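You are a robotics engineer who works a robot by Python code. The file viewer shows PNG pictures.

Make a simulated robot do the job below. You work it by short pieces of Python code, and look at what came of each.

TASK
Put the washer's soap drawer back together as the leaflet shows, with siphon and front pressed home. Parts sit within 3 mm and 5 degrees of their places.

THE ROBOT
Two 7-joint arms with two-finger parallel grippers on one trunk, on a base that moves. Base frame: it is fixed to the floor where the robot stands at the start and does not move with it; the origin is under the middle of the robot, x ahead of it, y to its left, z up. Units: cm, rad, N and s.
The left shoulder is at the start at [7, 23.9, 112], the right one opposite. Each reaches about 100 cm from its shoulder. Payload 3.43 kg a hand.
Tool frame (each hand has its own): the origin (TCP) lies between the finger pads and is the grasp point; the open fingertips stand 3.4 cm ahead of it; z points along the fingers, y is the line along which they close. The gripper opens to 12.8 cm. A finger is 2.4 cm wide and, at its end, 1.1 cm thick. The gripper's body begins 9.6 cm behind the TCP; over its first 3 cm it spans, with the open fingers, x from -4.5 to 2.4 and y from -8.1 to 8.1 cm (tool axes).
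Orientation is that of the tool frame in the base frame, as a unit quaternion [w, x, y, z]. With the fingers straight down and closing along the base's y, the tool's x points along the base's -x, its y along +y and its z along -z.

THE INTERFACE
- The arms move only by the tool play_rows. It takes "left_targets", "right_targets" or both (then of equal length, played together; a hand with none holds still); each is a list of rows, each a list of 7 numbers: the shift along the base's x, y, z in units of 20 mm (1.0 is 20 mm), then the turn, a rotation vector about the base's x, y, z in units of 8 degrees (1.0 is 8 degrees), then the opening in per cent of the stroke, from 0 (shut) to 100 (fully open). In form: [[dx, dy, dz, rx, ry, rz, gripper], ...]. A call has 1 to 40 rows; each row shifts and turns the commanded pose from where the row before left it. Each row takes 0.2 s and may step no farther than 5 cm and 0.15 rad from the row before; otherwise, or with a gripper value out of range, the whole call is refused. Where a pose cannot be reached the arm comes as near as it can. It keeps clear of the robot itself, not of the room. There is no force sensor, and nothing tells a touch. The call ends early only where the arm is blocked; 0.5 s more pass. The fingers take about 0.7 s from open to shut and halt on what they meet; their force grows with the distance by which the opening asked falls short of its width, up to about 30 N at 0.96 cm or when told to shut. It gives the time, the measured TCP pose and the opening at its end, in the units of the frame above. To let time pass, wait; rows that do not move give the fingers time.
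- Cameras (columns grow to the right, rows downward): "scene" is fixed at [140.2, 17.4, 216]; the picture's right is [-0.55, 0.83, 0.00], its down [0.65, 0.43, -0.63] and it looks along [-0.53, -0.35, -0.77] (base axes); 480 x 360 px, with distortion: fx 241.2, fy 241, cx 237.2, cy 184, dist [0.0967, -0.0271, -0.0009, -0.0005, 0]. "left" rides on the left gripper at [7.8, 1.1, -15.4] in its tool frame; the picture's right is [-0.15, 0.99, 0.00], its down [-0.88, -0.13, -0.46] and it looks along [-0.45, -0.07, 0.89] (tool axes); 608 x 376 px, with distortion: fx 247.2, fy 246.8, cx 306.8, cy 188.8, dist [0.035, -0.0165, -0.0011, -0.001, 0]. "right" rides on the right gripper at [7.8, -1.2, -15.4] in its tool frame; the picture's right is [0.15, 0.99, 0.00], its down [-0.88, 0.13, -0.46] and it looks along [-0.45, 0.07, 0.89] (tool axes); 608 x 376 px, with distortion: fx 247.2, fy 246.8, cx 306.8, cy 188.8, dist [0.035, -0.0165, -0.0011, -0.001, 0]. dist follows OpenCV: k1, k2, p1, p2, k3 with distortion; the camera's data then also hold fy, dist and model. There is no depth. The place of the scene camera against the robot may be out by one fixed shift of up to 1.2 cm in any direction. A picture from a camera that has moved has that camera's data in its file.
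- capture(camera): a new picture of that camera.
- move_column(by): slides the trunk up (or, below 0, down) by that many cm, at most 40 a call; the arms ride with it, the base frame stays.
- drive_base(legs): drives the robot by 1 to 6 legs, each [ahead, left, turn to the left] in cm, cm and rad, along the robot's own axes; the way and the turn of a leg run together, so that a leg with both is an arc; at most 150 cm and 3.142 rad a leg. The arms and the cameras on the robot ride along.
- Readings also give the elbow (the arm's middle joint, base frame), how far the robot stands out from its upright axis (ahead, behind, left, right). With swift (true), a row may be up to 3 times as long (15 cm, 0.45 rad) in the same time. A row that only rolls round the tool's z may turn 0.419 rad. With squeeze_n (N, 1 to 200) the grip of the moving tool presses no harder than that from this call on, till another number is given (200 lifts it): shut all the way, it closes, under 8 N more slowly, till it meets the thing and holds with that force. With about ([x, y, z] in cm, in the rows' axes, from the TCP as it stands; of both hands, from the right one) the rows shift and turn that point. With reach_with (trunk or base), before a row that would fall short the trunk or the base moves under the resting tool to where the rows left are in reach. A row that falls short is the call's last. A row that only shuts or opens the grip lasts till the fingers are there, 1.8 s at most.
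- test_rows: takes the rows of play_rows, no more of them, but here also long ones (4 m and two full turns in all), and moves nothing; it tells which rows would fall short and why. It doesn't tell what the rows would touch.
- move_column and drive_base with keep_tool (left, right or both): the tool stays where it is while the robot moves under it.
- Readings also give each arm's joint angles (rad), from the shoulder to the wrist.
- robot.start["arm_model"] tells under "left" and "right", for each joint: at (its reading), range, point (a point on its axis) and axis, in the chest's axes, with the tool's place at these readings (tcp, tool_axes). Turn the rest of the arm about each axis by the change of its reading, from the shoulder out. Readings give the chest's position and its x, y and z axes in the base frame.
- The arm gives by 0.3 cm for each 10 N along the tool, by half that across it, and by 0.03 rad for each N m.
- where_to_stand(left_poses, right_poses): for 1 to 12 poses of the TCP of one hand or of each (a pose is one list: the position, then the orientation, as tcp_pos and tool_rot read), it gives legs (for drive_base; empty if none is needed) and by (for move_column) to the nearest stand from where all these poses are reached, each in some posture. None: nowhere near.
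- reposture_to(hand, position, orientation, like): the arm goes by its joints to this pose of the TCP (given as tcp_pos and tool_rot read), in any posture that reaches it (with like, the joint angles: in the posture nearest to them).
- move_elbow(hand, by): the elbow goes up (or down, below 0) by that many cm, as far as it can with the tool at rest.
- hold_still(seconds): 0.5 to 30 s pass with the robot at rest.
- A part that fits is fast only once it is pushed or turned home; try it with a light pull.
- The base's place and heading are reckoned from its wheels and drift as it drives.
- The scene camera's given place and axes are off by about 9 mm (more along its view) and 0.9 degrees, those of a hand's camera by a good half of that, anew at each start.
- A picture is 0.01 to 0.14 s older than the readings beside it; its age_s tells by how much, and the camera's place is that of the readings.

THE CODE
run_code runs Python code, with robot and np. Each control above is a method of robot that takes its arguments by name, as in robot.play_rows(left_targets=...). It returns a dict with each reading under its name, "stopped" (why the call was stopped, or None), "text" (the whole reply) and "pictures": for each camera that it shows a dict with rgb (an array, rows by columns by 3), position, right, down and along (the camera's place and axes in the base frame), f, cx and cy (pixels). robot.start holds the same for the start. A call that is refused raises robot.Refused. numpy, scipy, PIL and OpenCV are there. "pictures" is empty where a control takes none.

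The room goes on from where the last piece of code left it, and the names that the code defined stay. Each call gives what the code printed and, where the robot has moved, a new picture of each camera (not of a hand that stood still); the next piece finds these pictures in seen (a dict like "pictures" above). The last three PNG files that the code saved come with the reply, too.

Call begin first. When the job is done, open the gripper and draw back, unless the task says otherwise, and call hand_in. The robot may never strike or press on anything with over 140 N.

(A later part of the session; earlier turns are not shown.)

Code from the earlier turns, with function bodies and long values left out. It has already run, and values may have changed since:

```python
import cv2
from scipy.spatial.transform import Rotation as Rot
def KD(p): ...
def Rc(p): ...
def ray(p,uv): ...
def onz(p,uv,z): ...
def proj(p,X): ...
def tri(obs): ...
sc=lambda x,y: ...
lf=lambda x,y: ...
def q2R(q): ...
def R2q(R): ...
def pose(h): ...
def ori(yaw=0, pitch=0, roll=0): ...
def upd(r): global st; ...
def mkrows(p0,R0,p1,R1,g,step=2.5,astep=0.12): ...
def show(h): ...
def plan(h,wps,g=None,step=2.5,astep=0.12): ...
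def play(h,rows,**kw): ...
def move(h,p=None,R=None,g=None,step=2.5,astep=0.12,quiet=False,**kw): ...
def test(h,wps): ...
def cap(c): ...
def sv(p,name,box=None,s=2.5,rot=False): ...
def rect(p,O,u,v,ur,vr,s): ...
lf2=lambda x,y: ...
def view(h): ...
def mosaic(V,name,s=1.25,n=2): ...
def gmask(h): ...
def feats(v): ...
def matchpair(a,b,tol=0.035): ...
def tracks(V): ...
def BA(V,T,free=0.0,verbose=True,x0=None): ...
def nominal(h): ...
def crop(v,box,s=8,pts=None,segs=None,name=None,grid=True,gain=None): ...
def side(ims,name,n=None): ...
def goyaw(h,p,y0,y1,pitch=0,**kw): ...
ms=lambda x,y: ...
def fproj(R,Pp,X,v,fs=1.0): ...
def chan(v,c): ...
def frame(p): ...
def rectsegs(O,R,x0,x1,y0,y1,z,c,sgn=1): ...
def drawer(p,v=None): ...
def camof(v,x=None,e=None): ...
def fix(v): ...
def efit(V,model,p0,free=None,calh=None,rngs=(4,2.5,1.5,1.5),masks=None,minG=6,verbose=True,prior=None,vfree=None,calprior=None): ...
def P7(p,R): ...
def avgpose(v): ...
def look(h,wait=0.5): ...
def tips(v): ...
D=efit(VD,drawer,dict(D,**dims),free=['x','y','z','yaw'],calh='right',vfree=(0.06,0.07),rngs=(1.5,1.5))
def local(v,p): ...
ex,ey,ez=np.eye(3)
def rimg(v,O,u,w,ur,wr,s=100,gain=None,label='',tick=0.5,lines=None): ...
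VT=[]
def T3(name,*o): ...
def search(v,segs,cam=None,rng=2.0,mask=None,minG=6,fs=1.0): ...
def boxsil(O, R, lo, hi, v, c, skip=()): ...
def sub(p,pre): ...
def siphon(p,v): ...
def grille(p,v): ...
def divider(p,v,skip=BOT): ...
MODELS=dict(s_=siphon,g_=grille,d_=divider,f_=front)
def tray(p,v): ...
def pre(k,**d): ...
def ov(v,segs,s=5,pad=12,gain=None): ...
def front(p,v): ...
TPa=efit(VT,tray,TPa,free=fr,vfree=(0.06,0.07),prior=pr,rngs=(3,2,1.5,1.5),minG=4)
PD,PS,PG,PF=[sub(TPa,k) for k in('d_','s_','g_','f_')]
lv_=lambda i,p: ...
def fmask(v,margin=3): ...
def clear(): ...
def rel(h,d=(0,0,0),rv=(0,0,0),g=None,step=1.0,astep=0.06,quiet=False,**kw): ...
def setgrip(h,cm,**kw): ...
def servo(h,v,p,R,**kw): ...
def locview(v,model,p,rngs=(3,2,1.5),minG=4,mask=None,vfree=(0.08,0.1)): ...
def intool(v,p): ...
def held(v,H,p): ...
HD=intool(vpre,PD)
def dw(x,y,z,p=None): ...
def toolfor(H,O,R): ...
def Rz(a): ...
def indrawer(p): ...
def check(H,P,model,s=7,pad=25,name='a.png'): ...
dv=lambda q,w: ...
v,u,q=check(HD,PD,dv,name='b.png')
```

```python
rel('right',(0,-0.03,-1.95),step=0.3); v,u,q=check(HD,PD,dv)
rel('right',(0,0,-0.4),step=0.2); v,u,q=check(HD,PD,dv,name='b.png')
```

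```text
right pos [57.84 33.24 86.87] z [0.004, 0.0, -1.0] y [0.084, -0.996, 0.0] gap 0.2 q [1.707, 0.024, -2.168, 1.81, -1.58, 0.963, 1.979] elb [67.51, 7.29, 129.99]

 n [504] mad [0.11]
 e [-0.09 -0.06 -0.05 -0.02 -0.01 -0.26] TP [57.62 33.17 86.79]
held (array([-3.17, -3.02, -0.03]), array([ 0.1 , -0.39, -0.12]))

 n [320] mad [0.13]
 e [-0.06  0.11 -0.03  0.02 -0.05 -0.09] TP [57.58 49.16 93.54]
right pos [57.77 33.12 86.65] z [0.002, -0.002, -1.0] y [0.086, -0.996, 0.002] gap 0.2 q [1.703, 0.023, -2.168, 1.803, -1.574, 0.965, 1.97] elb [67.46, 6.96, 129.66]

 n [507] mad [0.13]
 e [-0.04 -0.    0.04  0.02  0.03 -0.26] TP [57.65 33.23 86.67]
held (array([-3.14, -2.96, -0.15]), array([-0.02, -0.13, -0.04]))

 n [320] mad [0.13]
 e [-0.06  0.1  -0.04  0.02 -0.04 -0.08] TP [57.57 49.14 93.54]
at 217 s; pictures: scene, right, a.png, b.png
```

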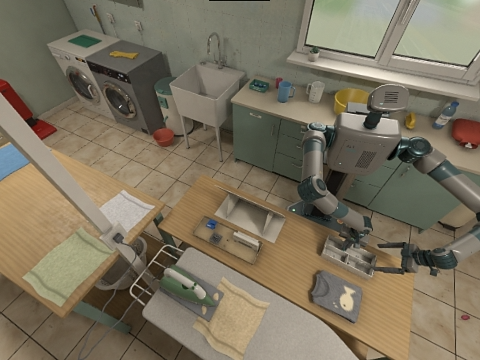

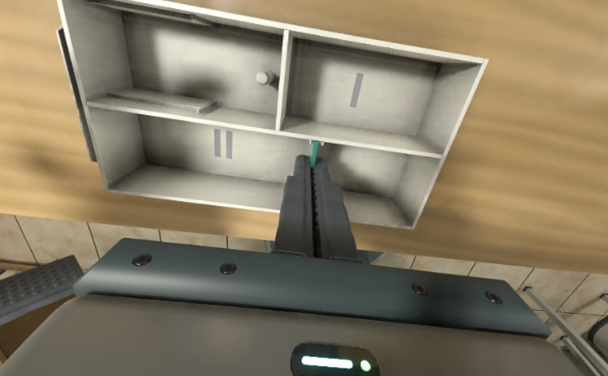

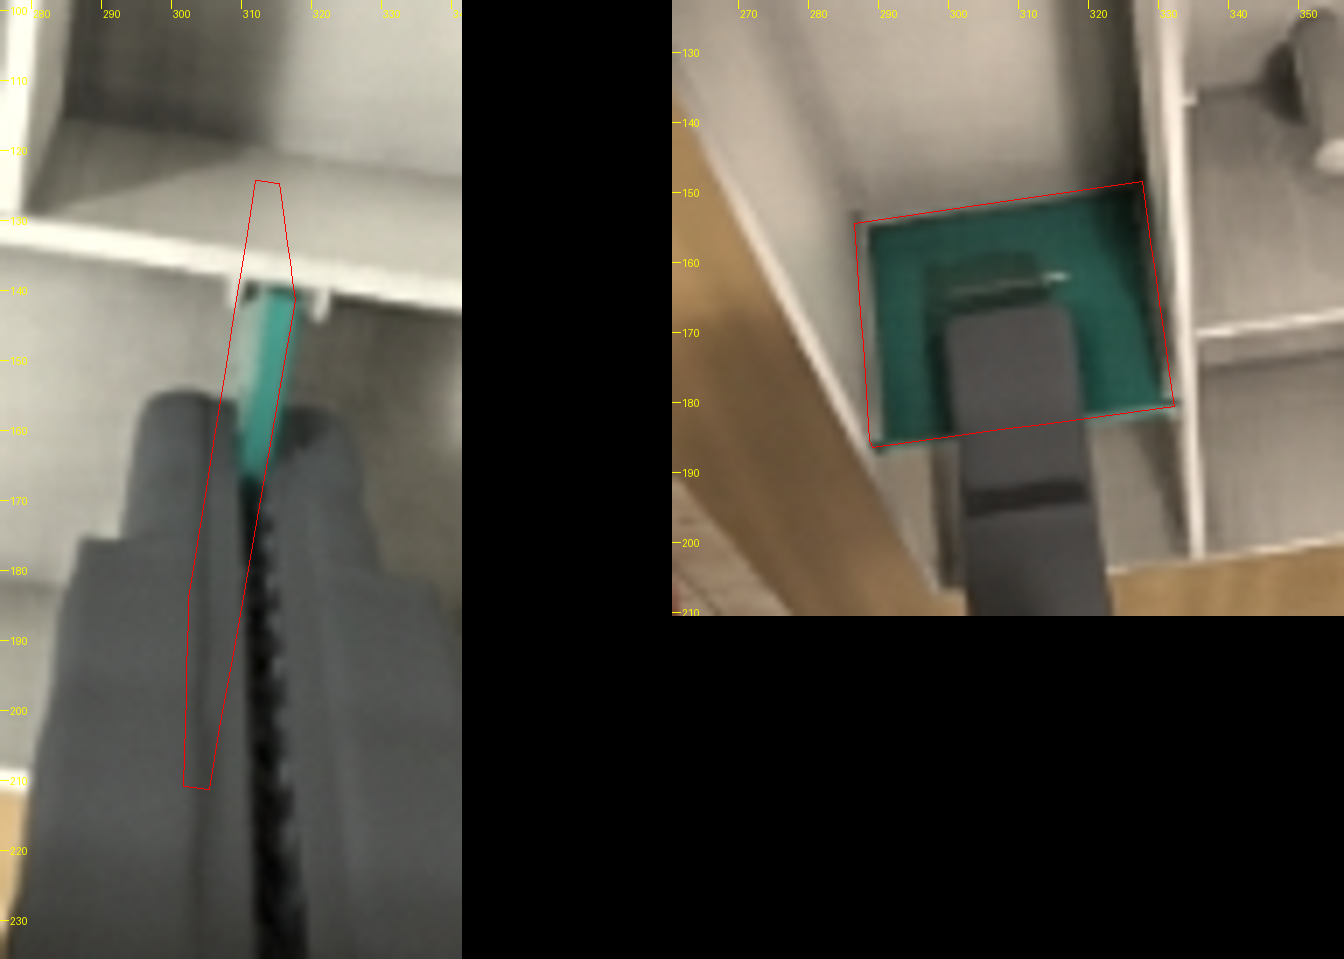

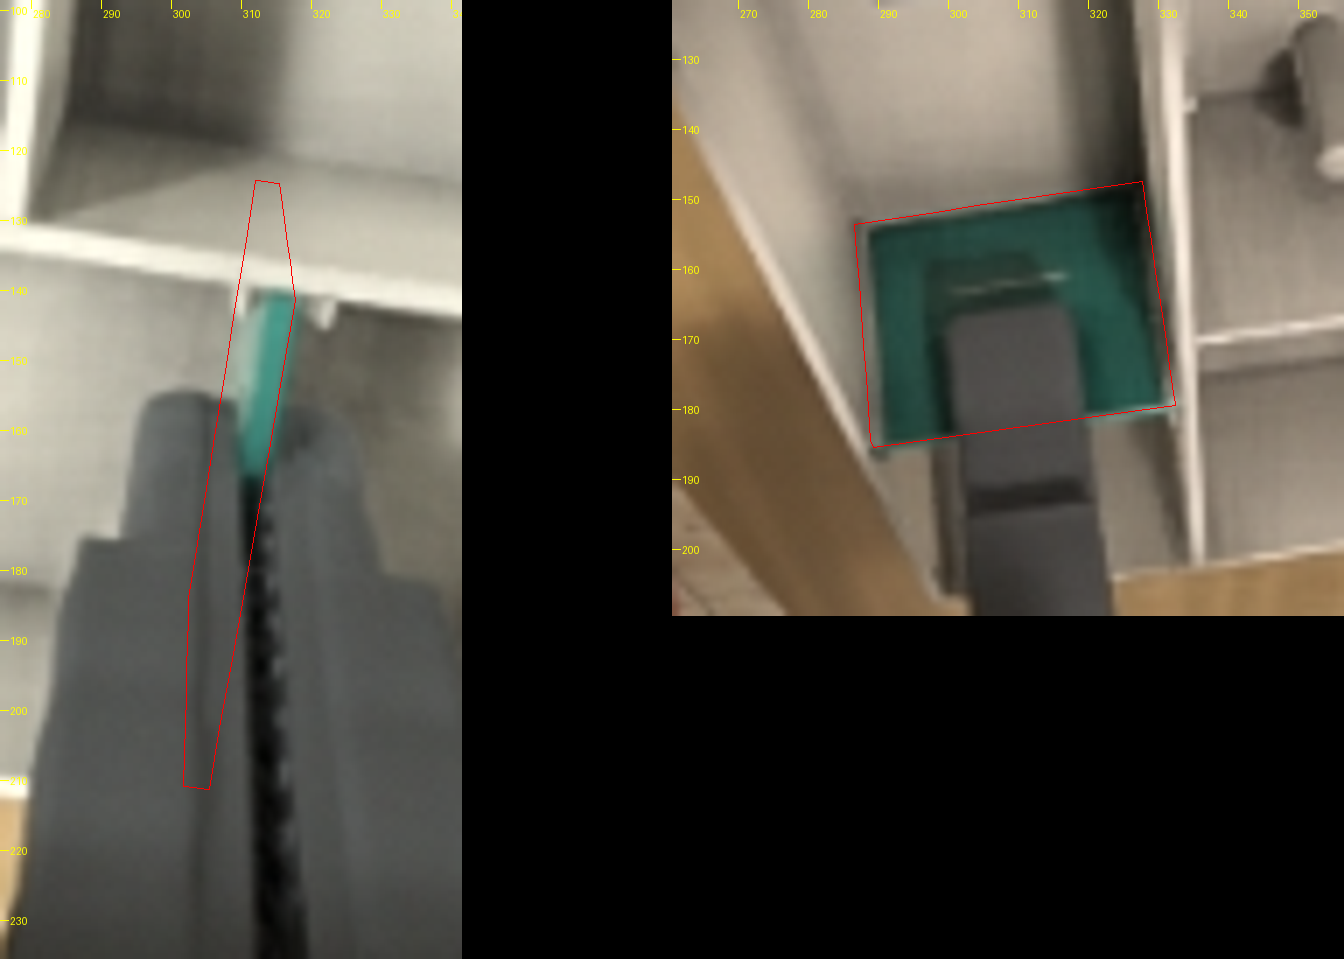

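```python
rel('right',(0,0,0.15)); setgrip('right',2.4); rel('right',(0,0,7),step=1.5)
v=look('right'); locview(v,drawer,D); u=look('left',0); locview(u,drawer,D)
q=held(v,HD,PD); o=dw(-3.1,-3,-0.15); qd=dict(PD,x=o[0],y=o[1],z=o[2],yaw=D['yaw'])
side([ov(w,dv(qd,w),7,25) for w in (v,u)],'a.png')
def cyl(O,R,c,r,z0,z1,v,ch):
    cl=R.T@(v['position']-O); d=cl[:2]-c; n=np.linalg.norm(d); a=np.arctan2(d[1],d[0]); b=np.arccos(min(r/n,1)); s=[]
    for sg in(-1,1):
        e=np.array([np.cos(a+sg*b),np.sin(a+sg*b),0]); k=np.r_[c,0]+r*e
        s.append((O+R@(k+z0*ez),O+R@(k+z1*ez),-R@e,ch))
    return s
def circ(O,R,c,r,z,ch='B',n=16):
    a=np.linspace(0,2*np.pi,n+1); X=[O+R@np.array([c[0]+r*np.cos(t),c[1]+r*np.sin(t),z]) for t in a]
    return [(X[i],X[i+1],None,ch) for i in range(n)]
def siphfull(p,v):
    O,R=frame(p); c=np.array([0,p.get('ty',1.3)]); return siphon(p,v)+cyl(O,R,c,p.get('tr',0.8),-p.get('tl',3.2),-0.3,v,'B')+circ(O,R,c,p.get('tr',0.8),-p.get('tl',3.2))
side([ov(VT[i],siphfull(PS,VT[i]),8,8) for i in (0,1,6,7)],'b.png',2)
```

```text
right pos [57.77 33.13 86.66] z [0.0, 0.0, -1.0] y [0.082, -0.997, 0.0] gap 0.2 q [1.703, 0.024, -2.168, 1.806, -1.578, 0.963, 1.972] elb [67.49, 6.75, 129.69]
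gap 2.42
right pos [57.77 33.21 93.59] z [0.0, 0.0, -1.0] y [0.082, -0.997, 0.0] gap 2.42 q [1.819, 0.054, -2.094, 1.862, -1.461, 1.019, 1.941] elb [67.03, 5.7, 134.74]

 n [488] mad [0.09]
 e [-0.07  0.03  0.    0.03  0.02 -0.24] TP [57.67 33.29 93.53]

 n [336] mad [0.14]
 e [-0.06  0.11 -0.04  0.02 -0.04 -0.08] TP [57.58 49.15 93.55]
at 221 s; pictures: scene, right, a.png, b.png
```

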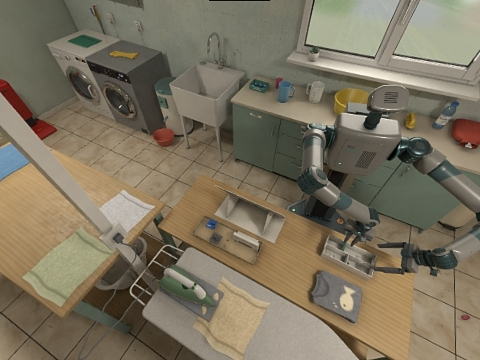

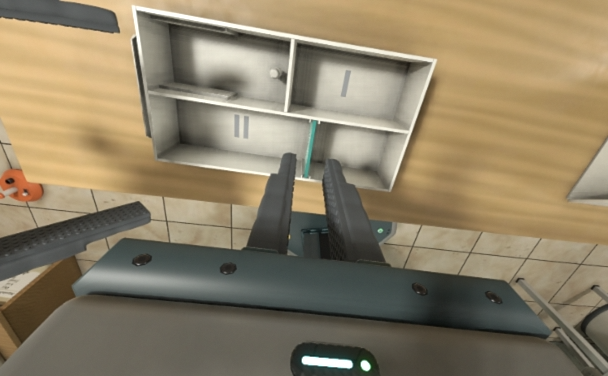

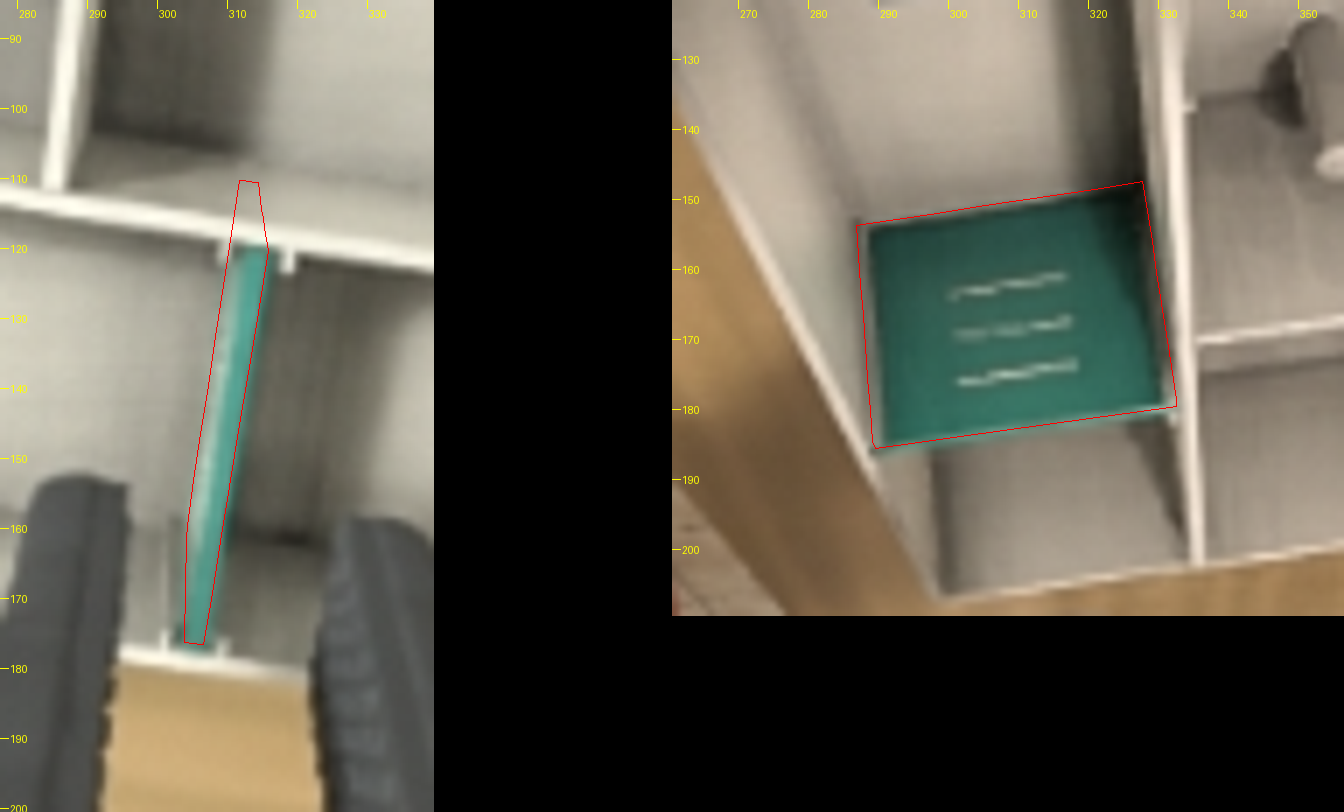

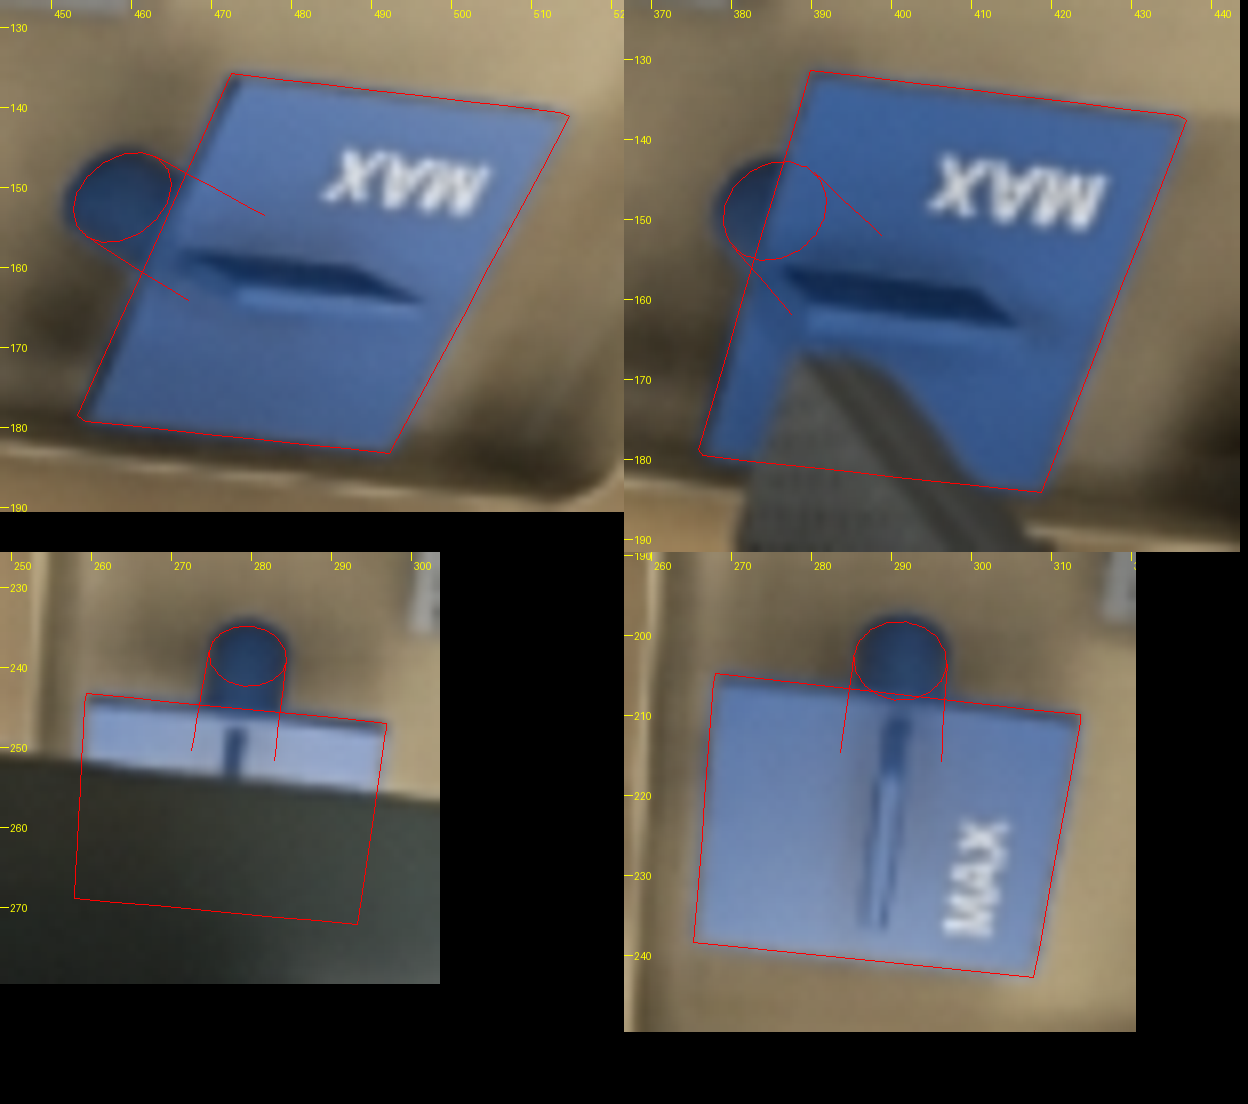

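```python
setgrip('right',2.0)
wps=[(dw(-1,-5,20),ori(-175)),((74,15,117),ori(-175)),((90,-20,117),ori(-200)),((88.5,-37,114),ori(-263))]
test('right',wps+[((88.1,-37,87),ori(-263))])
play('right',plan('right',wps)); show('right')
O,R=frame(PS); G=O+R@[0,0.95,0]
move('right',G+[0,0,10],ori(-263)); print(clear())
del MODELS['d_']
v=look('right'); locview(v,tray,TPa)
side([ov(v,siphon(PS,v),8,25)],'a.png')
```

```text
gap 1.99
every row is in reach
right pos [ 88.57 -37.38 114.08] z [0.0, -0.0, -1.0] y [-0.992, -0.124, 0.0] gap 1.99 q [2.166, 1.196, -2.147, 1.107, -1.379, 1.648, 1.618] elb [54.73, -39.97, 134.65]
right pos [ 88.09 -37.09  93.58] z [-0.002, -0.006, -1.0] y [-0.993, -0.121, 0.003] gap 1.99 q [1.773, 1.23, -2.145, 1.171, -1.354, 1.248, 1.648] elb [55.43, -40.18, 127.44]
13.8

 n [85] mad [0.09]
 e [-0.04  0.07  0.08  0.08  0.02 -0.08] TP [ 87.96 -37.02  93.7 ]
at 234 s; pictures: scene, right, a.png
```

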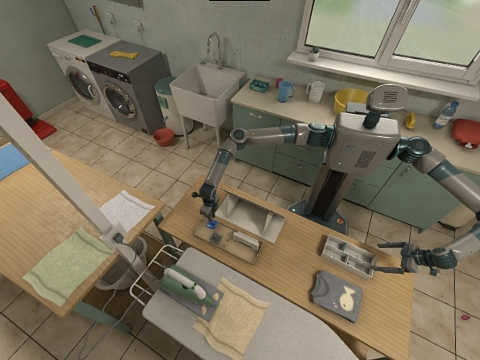

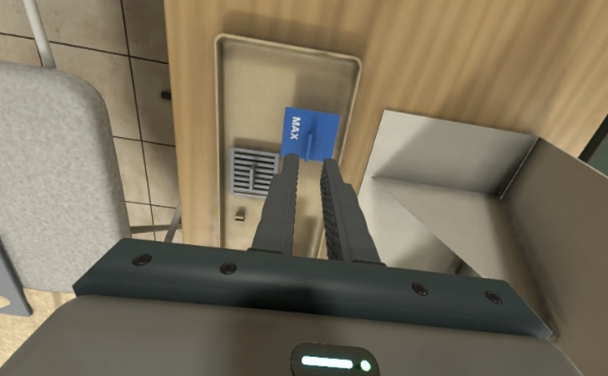

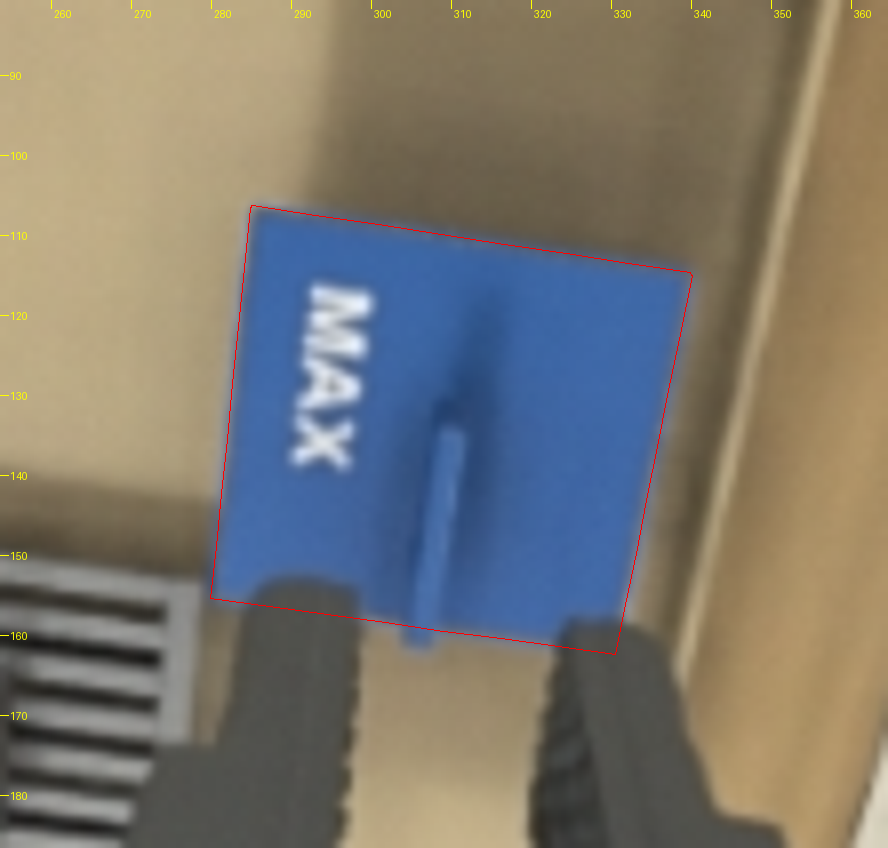

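```python
r=upd(robot.move_elbow(hand='right',by=4)); show('right'); print(clear())
v=look('right'); locview(v,tray,TPa)
def servo(h,v,p,R,gain=0.6,**kw):
    d=np.array(p)-v['TP']; rv=Rot.from_matrix(R@v['TR'].T).as_rotvec(); print('servo',d,np.degrees(rv))
    if np.linalg.norm(rv)<0.015: rv=rv*gain
    return rel(h,d,rv,**kw)
servo('right',v,G+[0,0,5.8],ori(-263)); v=look('right'); locview(v,tray,TPa); VS=[v]
servo('right',v,G+[0,0,3.55],ori(-263),step=0.5); v=look('right'); locview(v,tray,TPa); print(clear()); VS.append(v)
side([ov(v,siphon(PS,v),8,25)],'a.png')
```

```text
right pos [ 88.13 -36.91  93.67] z [-0.003, -0.003, -1.0] y [-0.993, -0.121, 0.003] gap 1.99 q [1.988, 1.148, -2.552, 1.171, -1.15, 1.107, 1.6] elb [57.04, -38.61, 131.41]
14.8

 n [85] mad [0.09]
 e [-0.09 -0.02  0.03 -0.01  0.06 -0.06] TP [ 87.98 -36.92  93.73]
servo [ 0.09 -0.12 -4.23] [ 0.26 -0.14  0.13]
right pos [ 88.14 -37.07  89.18] z [-0.005, -0.003, -1.0] y [-0.993, -0.121, 0.006] gap 1.99 q [1.778, 1.164, -2.351, 1.126, -1.213, 1.087, 1.602] elb [57.24, -38.54, 128.2]

 n [82] mad [0.1]
 e [-0.04  0.08  0.07  0.02  0.04 -0.13] TP [ 88.09 -36.95  89.33]
servo [-0.01 -0.1  -2.09] [ 0.22 -0.16  0.2 ]
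right pos [ 88.32 -37.16  87.28] z [0.007, 0.002, -1.0] y [-0.992, -0.123, -0.007] gap 1.99 q [1.677, 1.176, -2.227, 1.105, -1.257, 1.091, 1.599] elb [57.2, -38.68, 125.24]

 n [82] mad [0.12]
 e [-0.04 -0.    0.04 -0.03  0.06 -0.14] TP [ 88.15 -37.11  87.23]
9.0
at 240 s; pictures: scene, right, a.png
```

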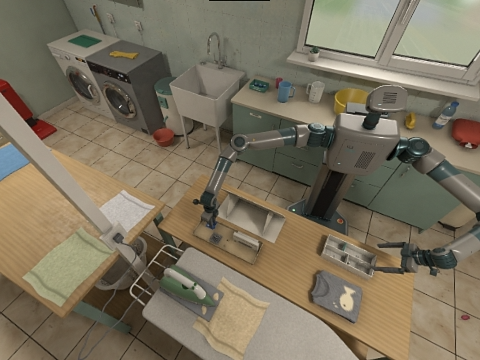

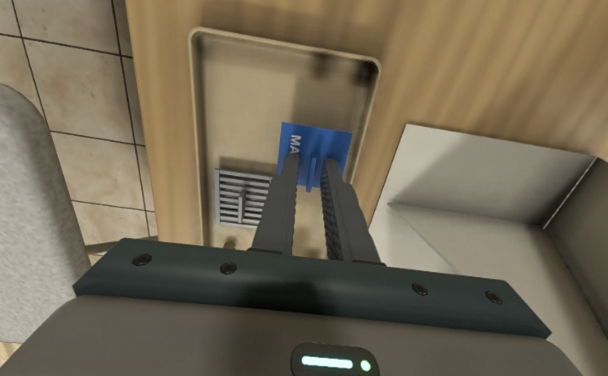

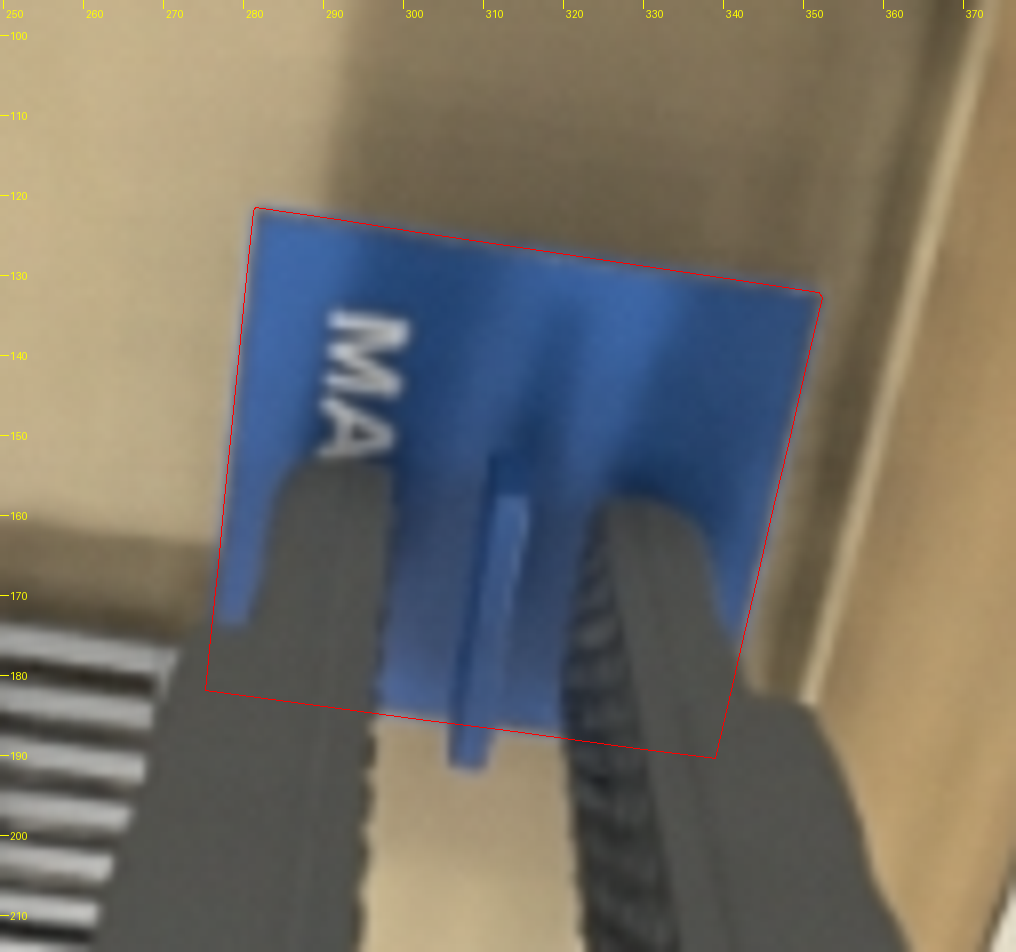

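```python
rel('right',(-0.07,0.05,-0.05)); vpre=look('right'); locview(vpre,tray,TPa)
setgrip('right',1.1); setgrip('right',0.65); setgrip('right',0)
HS=intool(vpre,PS); print(HS)
v1=look('right')
rel('right',(0,0,1),step=0.3); v2=look('right')
rel('right',(0,0,4),step=0.5); v3=look('right')
side([ov(w,siphon(held(w,HS,PS),w),5,14) for w in (v1,v2,v3)],'a.png')
```

```text
right pos [ 88.23 -37.04  87.16] z [0.007, 0.002, -1.0] y [-0.992, -0.123, -0.007] gap 1.99 q [1.677, 1.178, -2.227, 1.108, -1.258, 1.089, 1.602] elb [57.11, -38.98, 125.46]

 n [82] mad [0.13]
 e [-0.08 -0.07  0.07 -0.06  0.07 -0.12] TP [ 88.09 -37.04  87.15]
gap 1.1
gap 0.68
gap 0.29
(array([0.95, 0.02, 3.48]), array([[-0.  , -1.  ,  0.02],
       [-1.  ,  0.  , -0.  ],
       [ 0.  , -0.02, -1.  ]]))
right pos [ 87.94 -37.08  88.28] z [0.003, 0.003, -1.0] y [-0.992, -0.123, -0.003] gap 0.29 q [1.672, 1.197, -2.168, 1.121, -1.297, 1.134, 1.613] elb [56.55, -39.11, 125.51]
right pos [ 88.09 -37.08  92.11] z [0.003, 0.003, -1.0] y [-0.992, -0.123, -0.003] gap 0.29 q [1.758, 1.229, -2.152, 1.166, -1.34, 1.222, 1.641] elb [55.59, -40.15, 126.87]
at 249 s; pictures: scene, right, a.png
```

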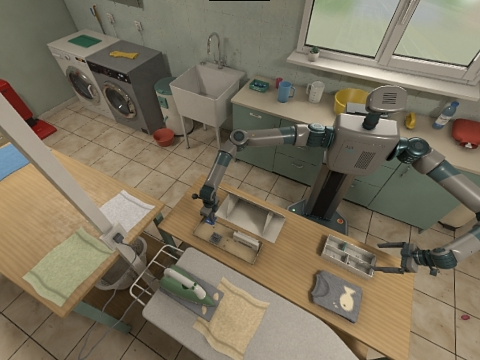

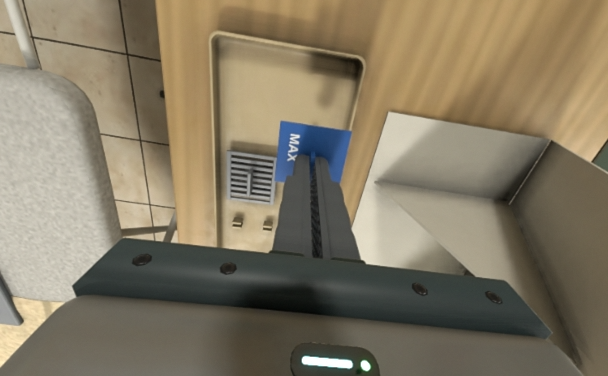

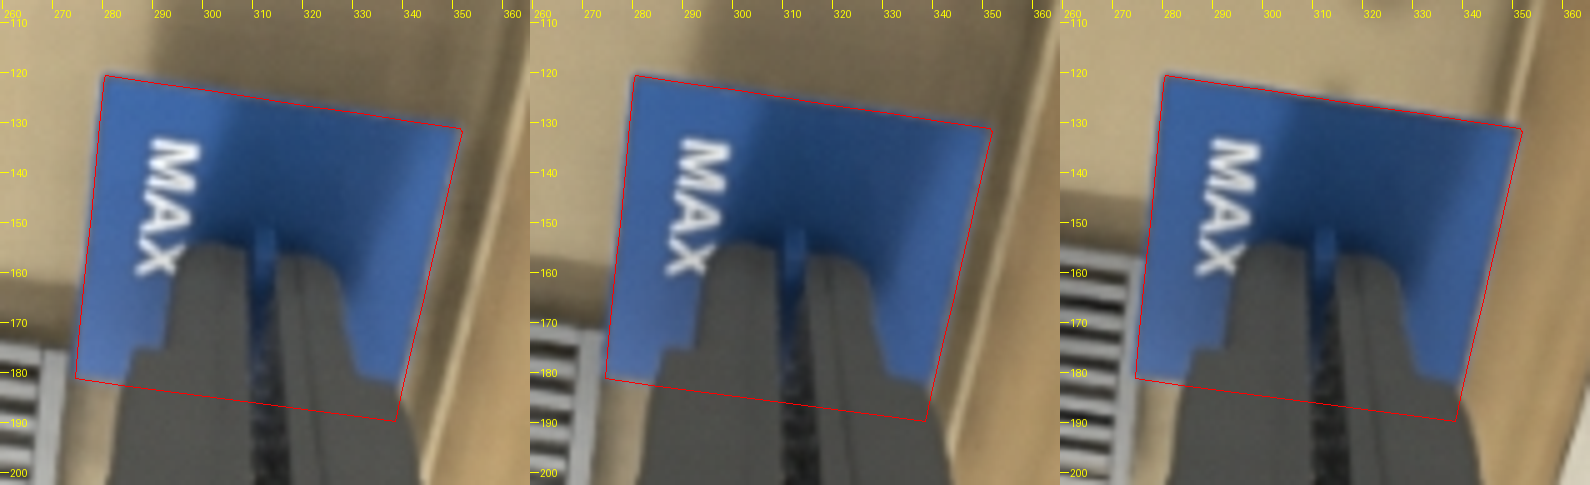

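```python
move('right',(89,-36,117),ori(-263))
wps=[((90,-20,118),ori(-220)),((74,15,118),ori(-175)),(dw(-2,0,22),ori(-175.4)),(dw(-2,3,12.5),ori(-175.4))]
test('right',wps)
play('right',plan('right',wps)); show('right')
v=look('right'); u=look('left',0)
D=efit([v,u],drawer,D,free=['x','y','yaw'],vfree=(0.06,0.07),masks=[fmask(v),fmask(u)],rngs=(2.5,1.5))
q=held(v,HS,PS); side([ov(w,siphfull(q,w),8,14) for w in (v,u)],'a.png'); SV=[(v,u)]
```

```text
right pos [ 88.98 -36.06 117.08] z [-0.004, 0.001, -1.0] y [-0.992, -0.123, 0.004] gap 0.29 q [2.142, 1.169, -2.04, 1.08, -1.41, 1.728, 1.632] elb [55.39, -39.13, 135.06]
every row is in reach
right pos [58.26 39.4  98.15] z [-0.0, 0.004, -1.0] y [0.08, -0.997, -0.004] gap 0.29 q [1.787, -0.012, -1.936, 1.689, -1.391, 1.183, 1.861] elb [66.29, 8.53, 134.26]
x=60.686(0.048) y=36.442(0.046) yaw=4.814(0.054)
 n [435, 334] mad [0.11, 0.13]
at 261 s; pictures: scene, right, a.png
```

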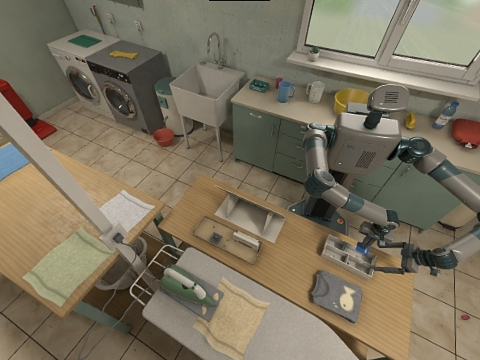

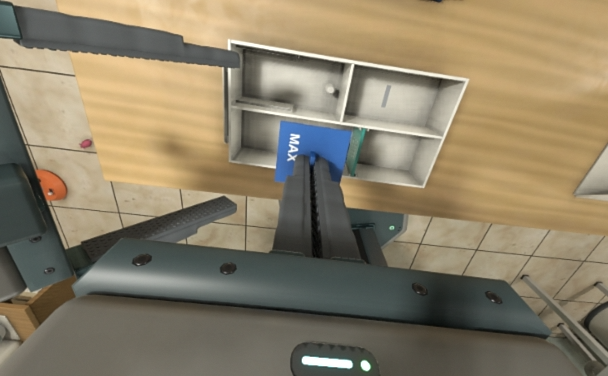

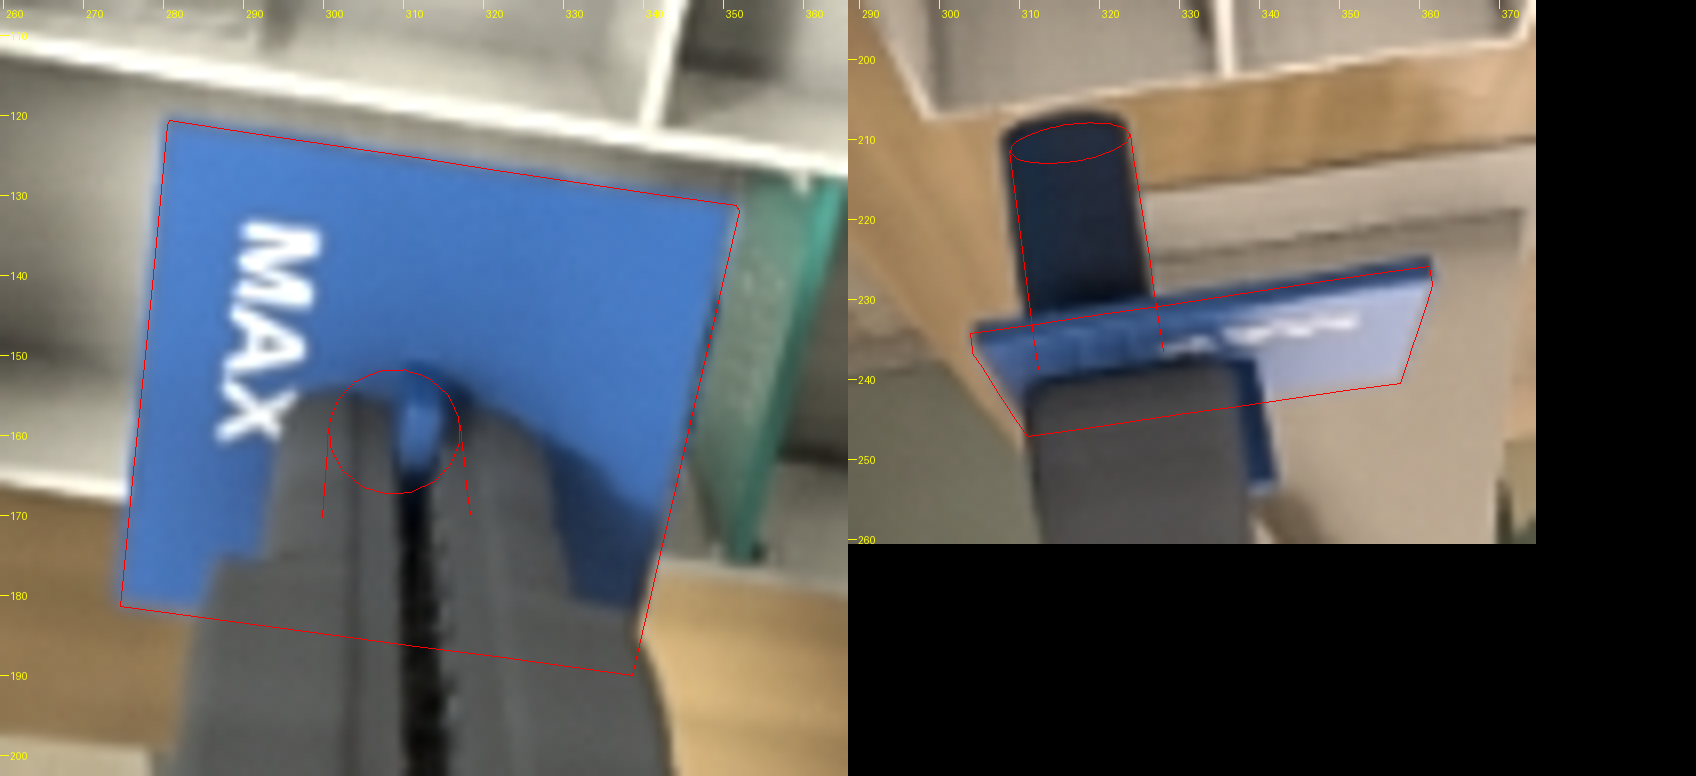

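```python
def omask(u,v,margin=1):
    m=fmask(u); g=v['gap']/2
    for sg in(-1,1):
        pts=[(x,sg*(g+t),z) for z,w,T in((3.45,1.25,1.2),(0,1.3,1.9),(-9.6,1.6,2.8)) for x in(-w,w) for t in(0,T)]
        k=proj(u,v['TP']+np.array(pts)@v['TR'].T); cv2.fillConvexPoly(m,cv2.convexHull(k.astype(np.float32)).astype(np.int32).reshape(-1,2),0)
    return cv2.erode(m,np.ones((2*margin+1,)*2,np.uint8))
def Hof(H0,p): return H0[0]+np.array([p['hx'],p['hy'],p['hz']]), Rot.from_rotvec(np.radians([p['ax'],p['ay'],p['az']])).as_matrix()@H0[1]
def handfit(pairs,H0,P,model,extra=(),prior=None,rngs=(3,2,1.5),minG=4):
    V=[];M=[]
    for v,u in pairs:
        v['mate']=v; V.append(v); M.append(fmask(v))
        if u is not None: u['mate']=v; V.append(u); M.append(omask(u,v))
    p0=dict(P,hx=0,hy=0,hz=0,ax=0,ay=0,az=0)
    pr=dict(hx=(0,.3),hy=(0,.3),hz=(0,.3),ax=(0,2),ay=(0,2),az=(0,2)); pr.update(prior or {})
    p=efit(V,lambda p,w:model(held(w['mate'],Hof(H0,p),p),w),p0,free=['hx','hy','hz','ax','ay','az']+list(extra),masks=M,prior=pr,rngs=rngs,minG=minG)
    return Hof(H0,p),dict(P,**{k:p[k] for k in extra})
def pair():
    v=look('right'); u=look('left',0)
    for w,m in((v,fmask(v)),(u,None)):
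        efit([w],drawer,D,free=[],vfree=(0.08,0.1),rngs=(3,2,1.5),masks=[m if m is not None else omask(u,v)],minG=4,verbose=False)
    print('e',v['e'],u['e']); return v,u
move('left',dw(0,17,6.5),ori(274.8,42))
move('right',dw(2,2,11),ori(-130)); SV.append(pair())
move('right',dw(3.25,1.8,9),ori(-85.2)); SV.append(pair())
def siphm(p,v):
    s=siphfull(p,v)
    if v['hand']=='right': s=s[:12]+[(*a[:3],None) for a in s[12:]]
    else:
        O,R=frame(p); c=np.array([0,p['ty']]); s=s[:12]+cyl(O,R,c,p['tr'],-p['tl'],-1.5,v,'B')+[(*a[:3],None) for a in s[14:]]
    return s
PS.update(ty=1.33,tr=0.8,tl=3.25,W=5.7,L=5.2,t=0.25)
HS2,PS2=handfit(SV,HS,PS,siphm,extra=('ty','tr','t'))
side([ov(w,siphfull(held(v,HS2,PS2),w),5,14) for v,u in SV for w in (u,)],'a.png')
```

```text
left pos [59.15 53.35 91.99] z [0.054, -0.668, -0.743] y [0.996, 0.085, -0.004] gap 12.8 q [1.161, 0.983, -1.403, 1.655, -1.091, 1.161, 1.803] elb [25.58, 77.56, 115.73]
right pos [62.62 38.84 96.23] z [0.001, 0.003, -1.0] y [0.765, -0.644, -0.001] gap 0.29 q [1.724, 0.035, -1.923, 1.611, -1.428, 1.218, 0.967] elb [67.41, 6.59, 131.58]
e [ 0.06 -0.07  0.07 -0.07 -0.02 -0.05] [-0.04 -0.   -0.01  0.03  0.04 -0.02]
right pos [63.61 38.37 94.54] z [0.002, -0.004, -1.0] y [0.996, 0.089, 0.001] gap 0.29 q [1.667, 0.051, -1.906, 1.583, -1.48, 1.244, 0.155] elb [67.51, 6.25, 128.93]
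e [ 0.09 -0.07 -0.09 -0.01 -0.05 -0.  ] [-0.04 -0.   -0.    0.04  0.03 -0.02]
hx=0.008(0.005) hy=-0.044(0.005) hz=0.052(0.013) ax=0.307(0.232) ay=0.233(0.247) az=-0.004(0.130) ty=1.401(0.018) tr=0.820(0.012) t=0.248(0.020)
 n [53, 42, 53, 40, 53, 37] mad [0.06, 0.09, 0.12, 0.13, 0.06, 0.1]
at 267 s; pictures: scene, right, left, a.png
```

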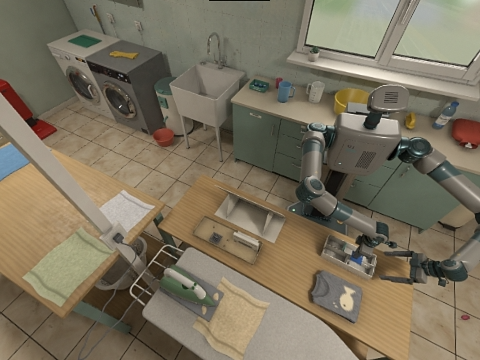

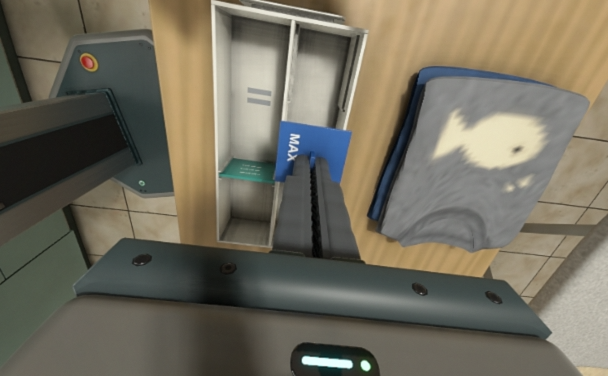

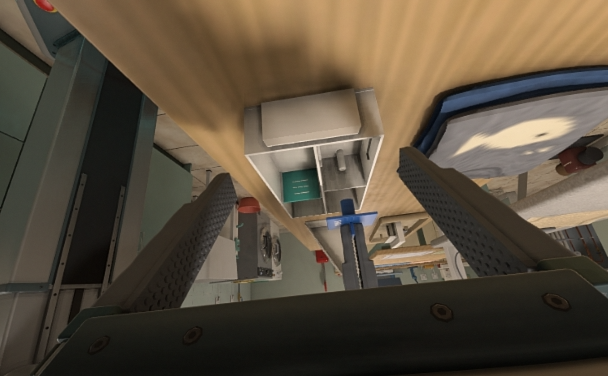

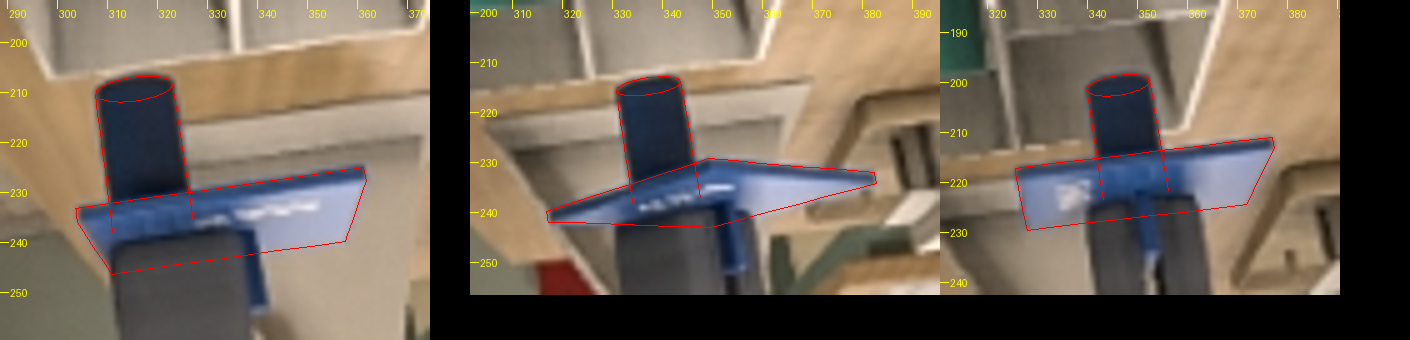

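```python
HS,PS=HS2,PS2
def check(H,P,model,s=7,pad=20,name='a.png',extra=None):
    v,u=pair(); q=held(v,H,P); print('held',indrawer(q))
    side([ov(w,model(q,w)+(extra or []),s,pad) for w in (v,u)],name); return v,u,q
RS=lambda:Rz(D['yaw']+180)
O,R=frame(D); stub=circ(O,R,(3.25,1.42),0.42,-2.27)
v=SV[-1][0]
servo('right',v,*toolfor(HS,dw(3.25,2.82,2.5),RS()),step=0.6); v,u,q=check(HS,PS,siphfull,extra=stub)
servo('right',v,*toolfor(HS,dw(3.25,2.82,1.4),RS()),step=0.3); v,u,q=check(HS,PS,siphfull,extra=stub,name='b.png')
```

```text
servo [ 0.11  0.19 -2.95] [ 1.48  0.26 -0.37]
right pos [63.82 38.54 91.41] z [-0.004, 0.022, -1.0] y [0.997, 0.081, -0.002] gap 0.29 q [1.634, 0.049, -1.943, 1.567, -1.506, 1.176, 0.157] elb [67.71, 6.28, 126.91]
e [ 0.06 -0.02 -0.01  0.04  0.01 -0.01] [-0.04 -0.   -0.    0.03  0.03 -0.01]
held (array([3.34, 2.86, 2.5 ]), array([ -0.26,  -0.22, 179.89]))
servo [-0.1  -0.03 -1.09] [-0.24 -0.24  0.11]
right pos [63.67 38.43 90.36] z [-0.005, 0.024, -1.0] y [0.997, 0.081, -0.003] gap 0.29 q [1.62, 0.047, -1.953, 1.567, -1.522, 1.164, 0.164] elb [67.78, 6.59, 126.49]
e [ 0.06  0.03 -0.01  0.06 -0.02 -0.08] [-0.03 -0.01  0.01  0.06  0.03 -0.03]
held (array([3.15, 2.75, 1.42]), array([ -0.28,  -0.16, 179.87]))
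at 270 s; pictures: scene, right, a.png, b.png
```

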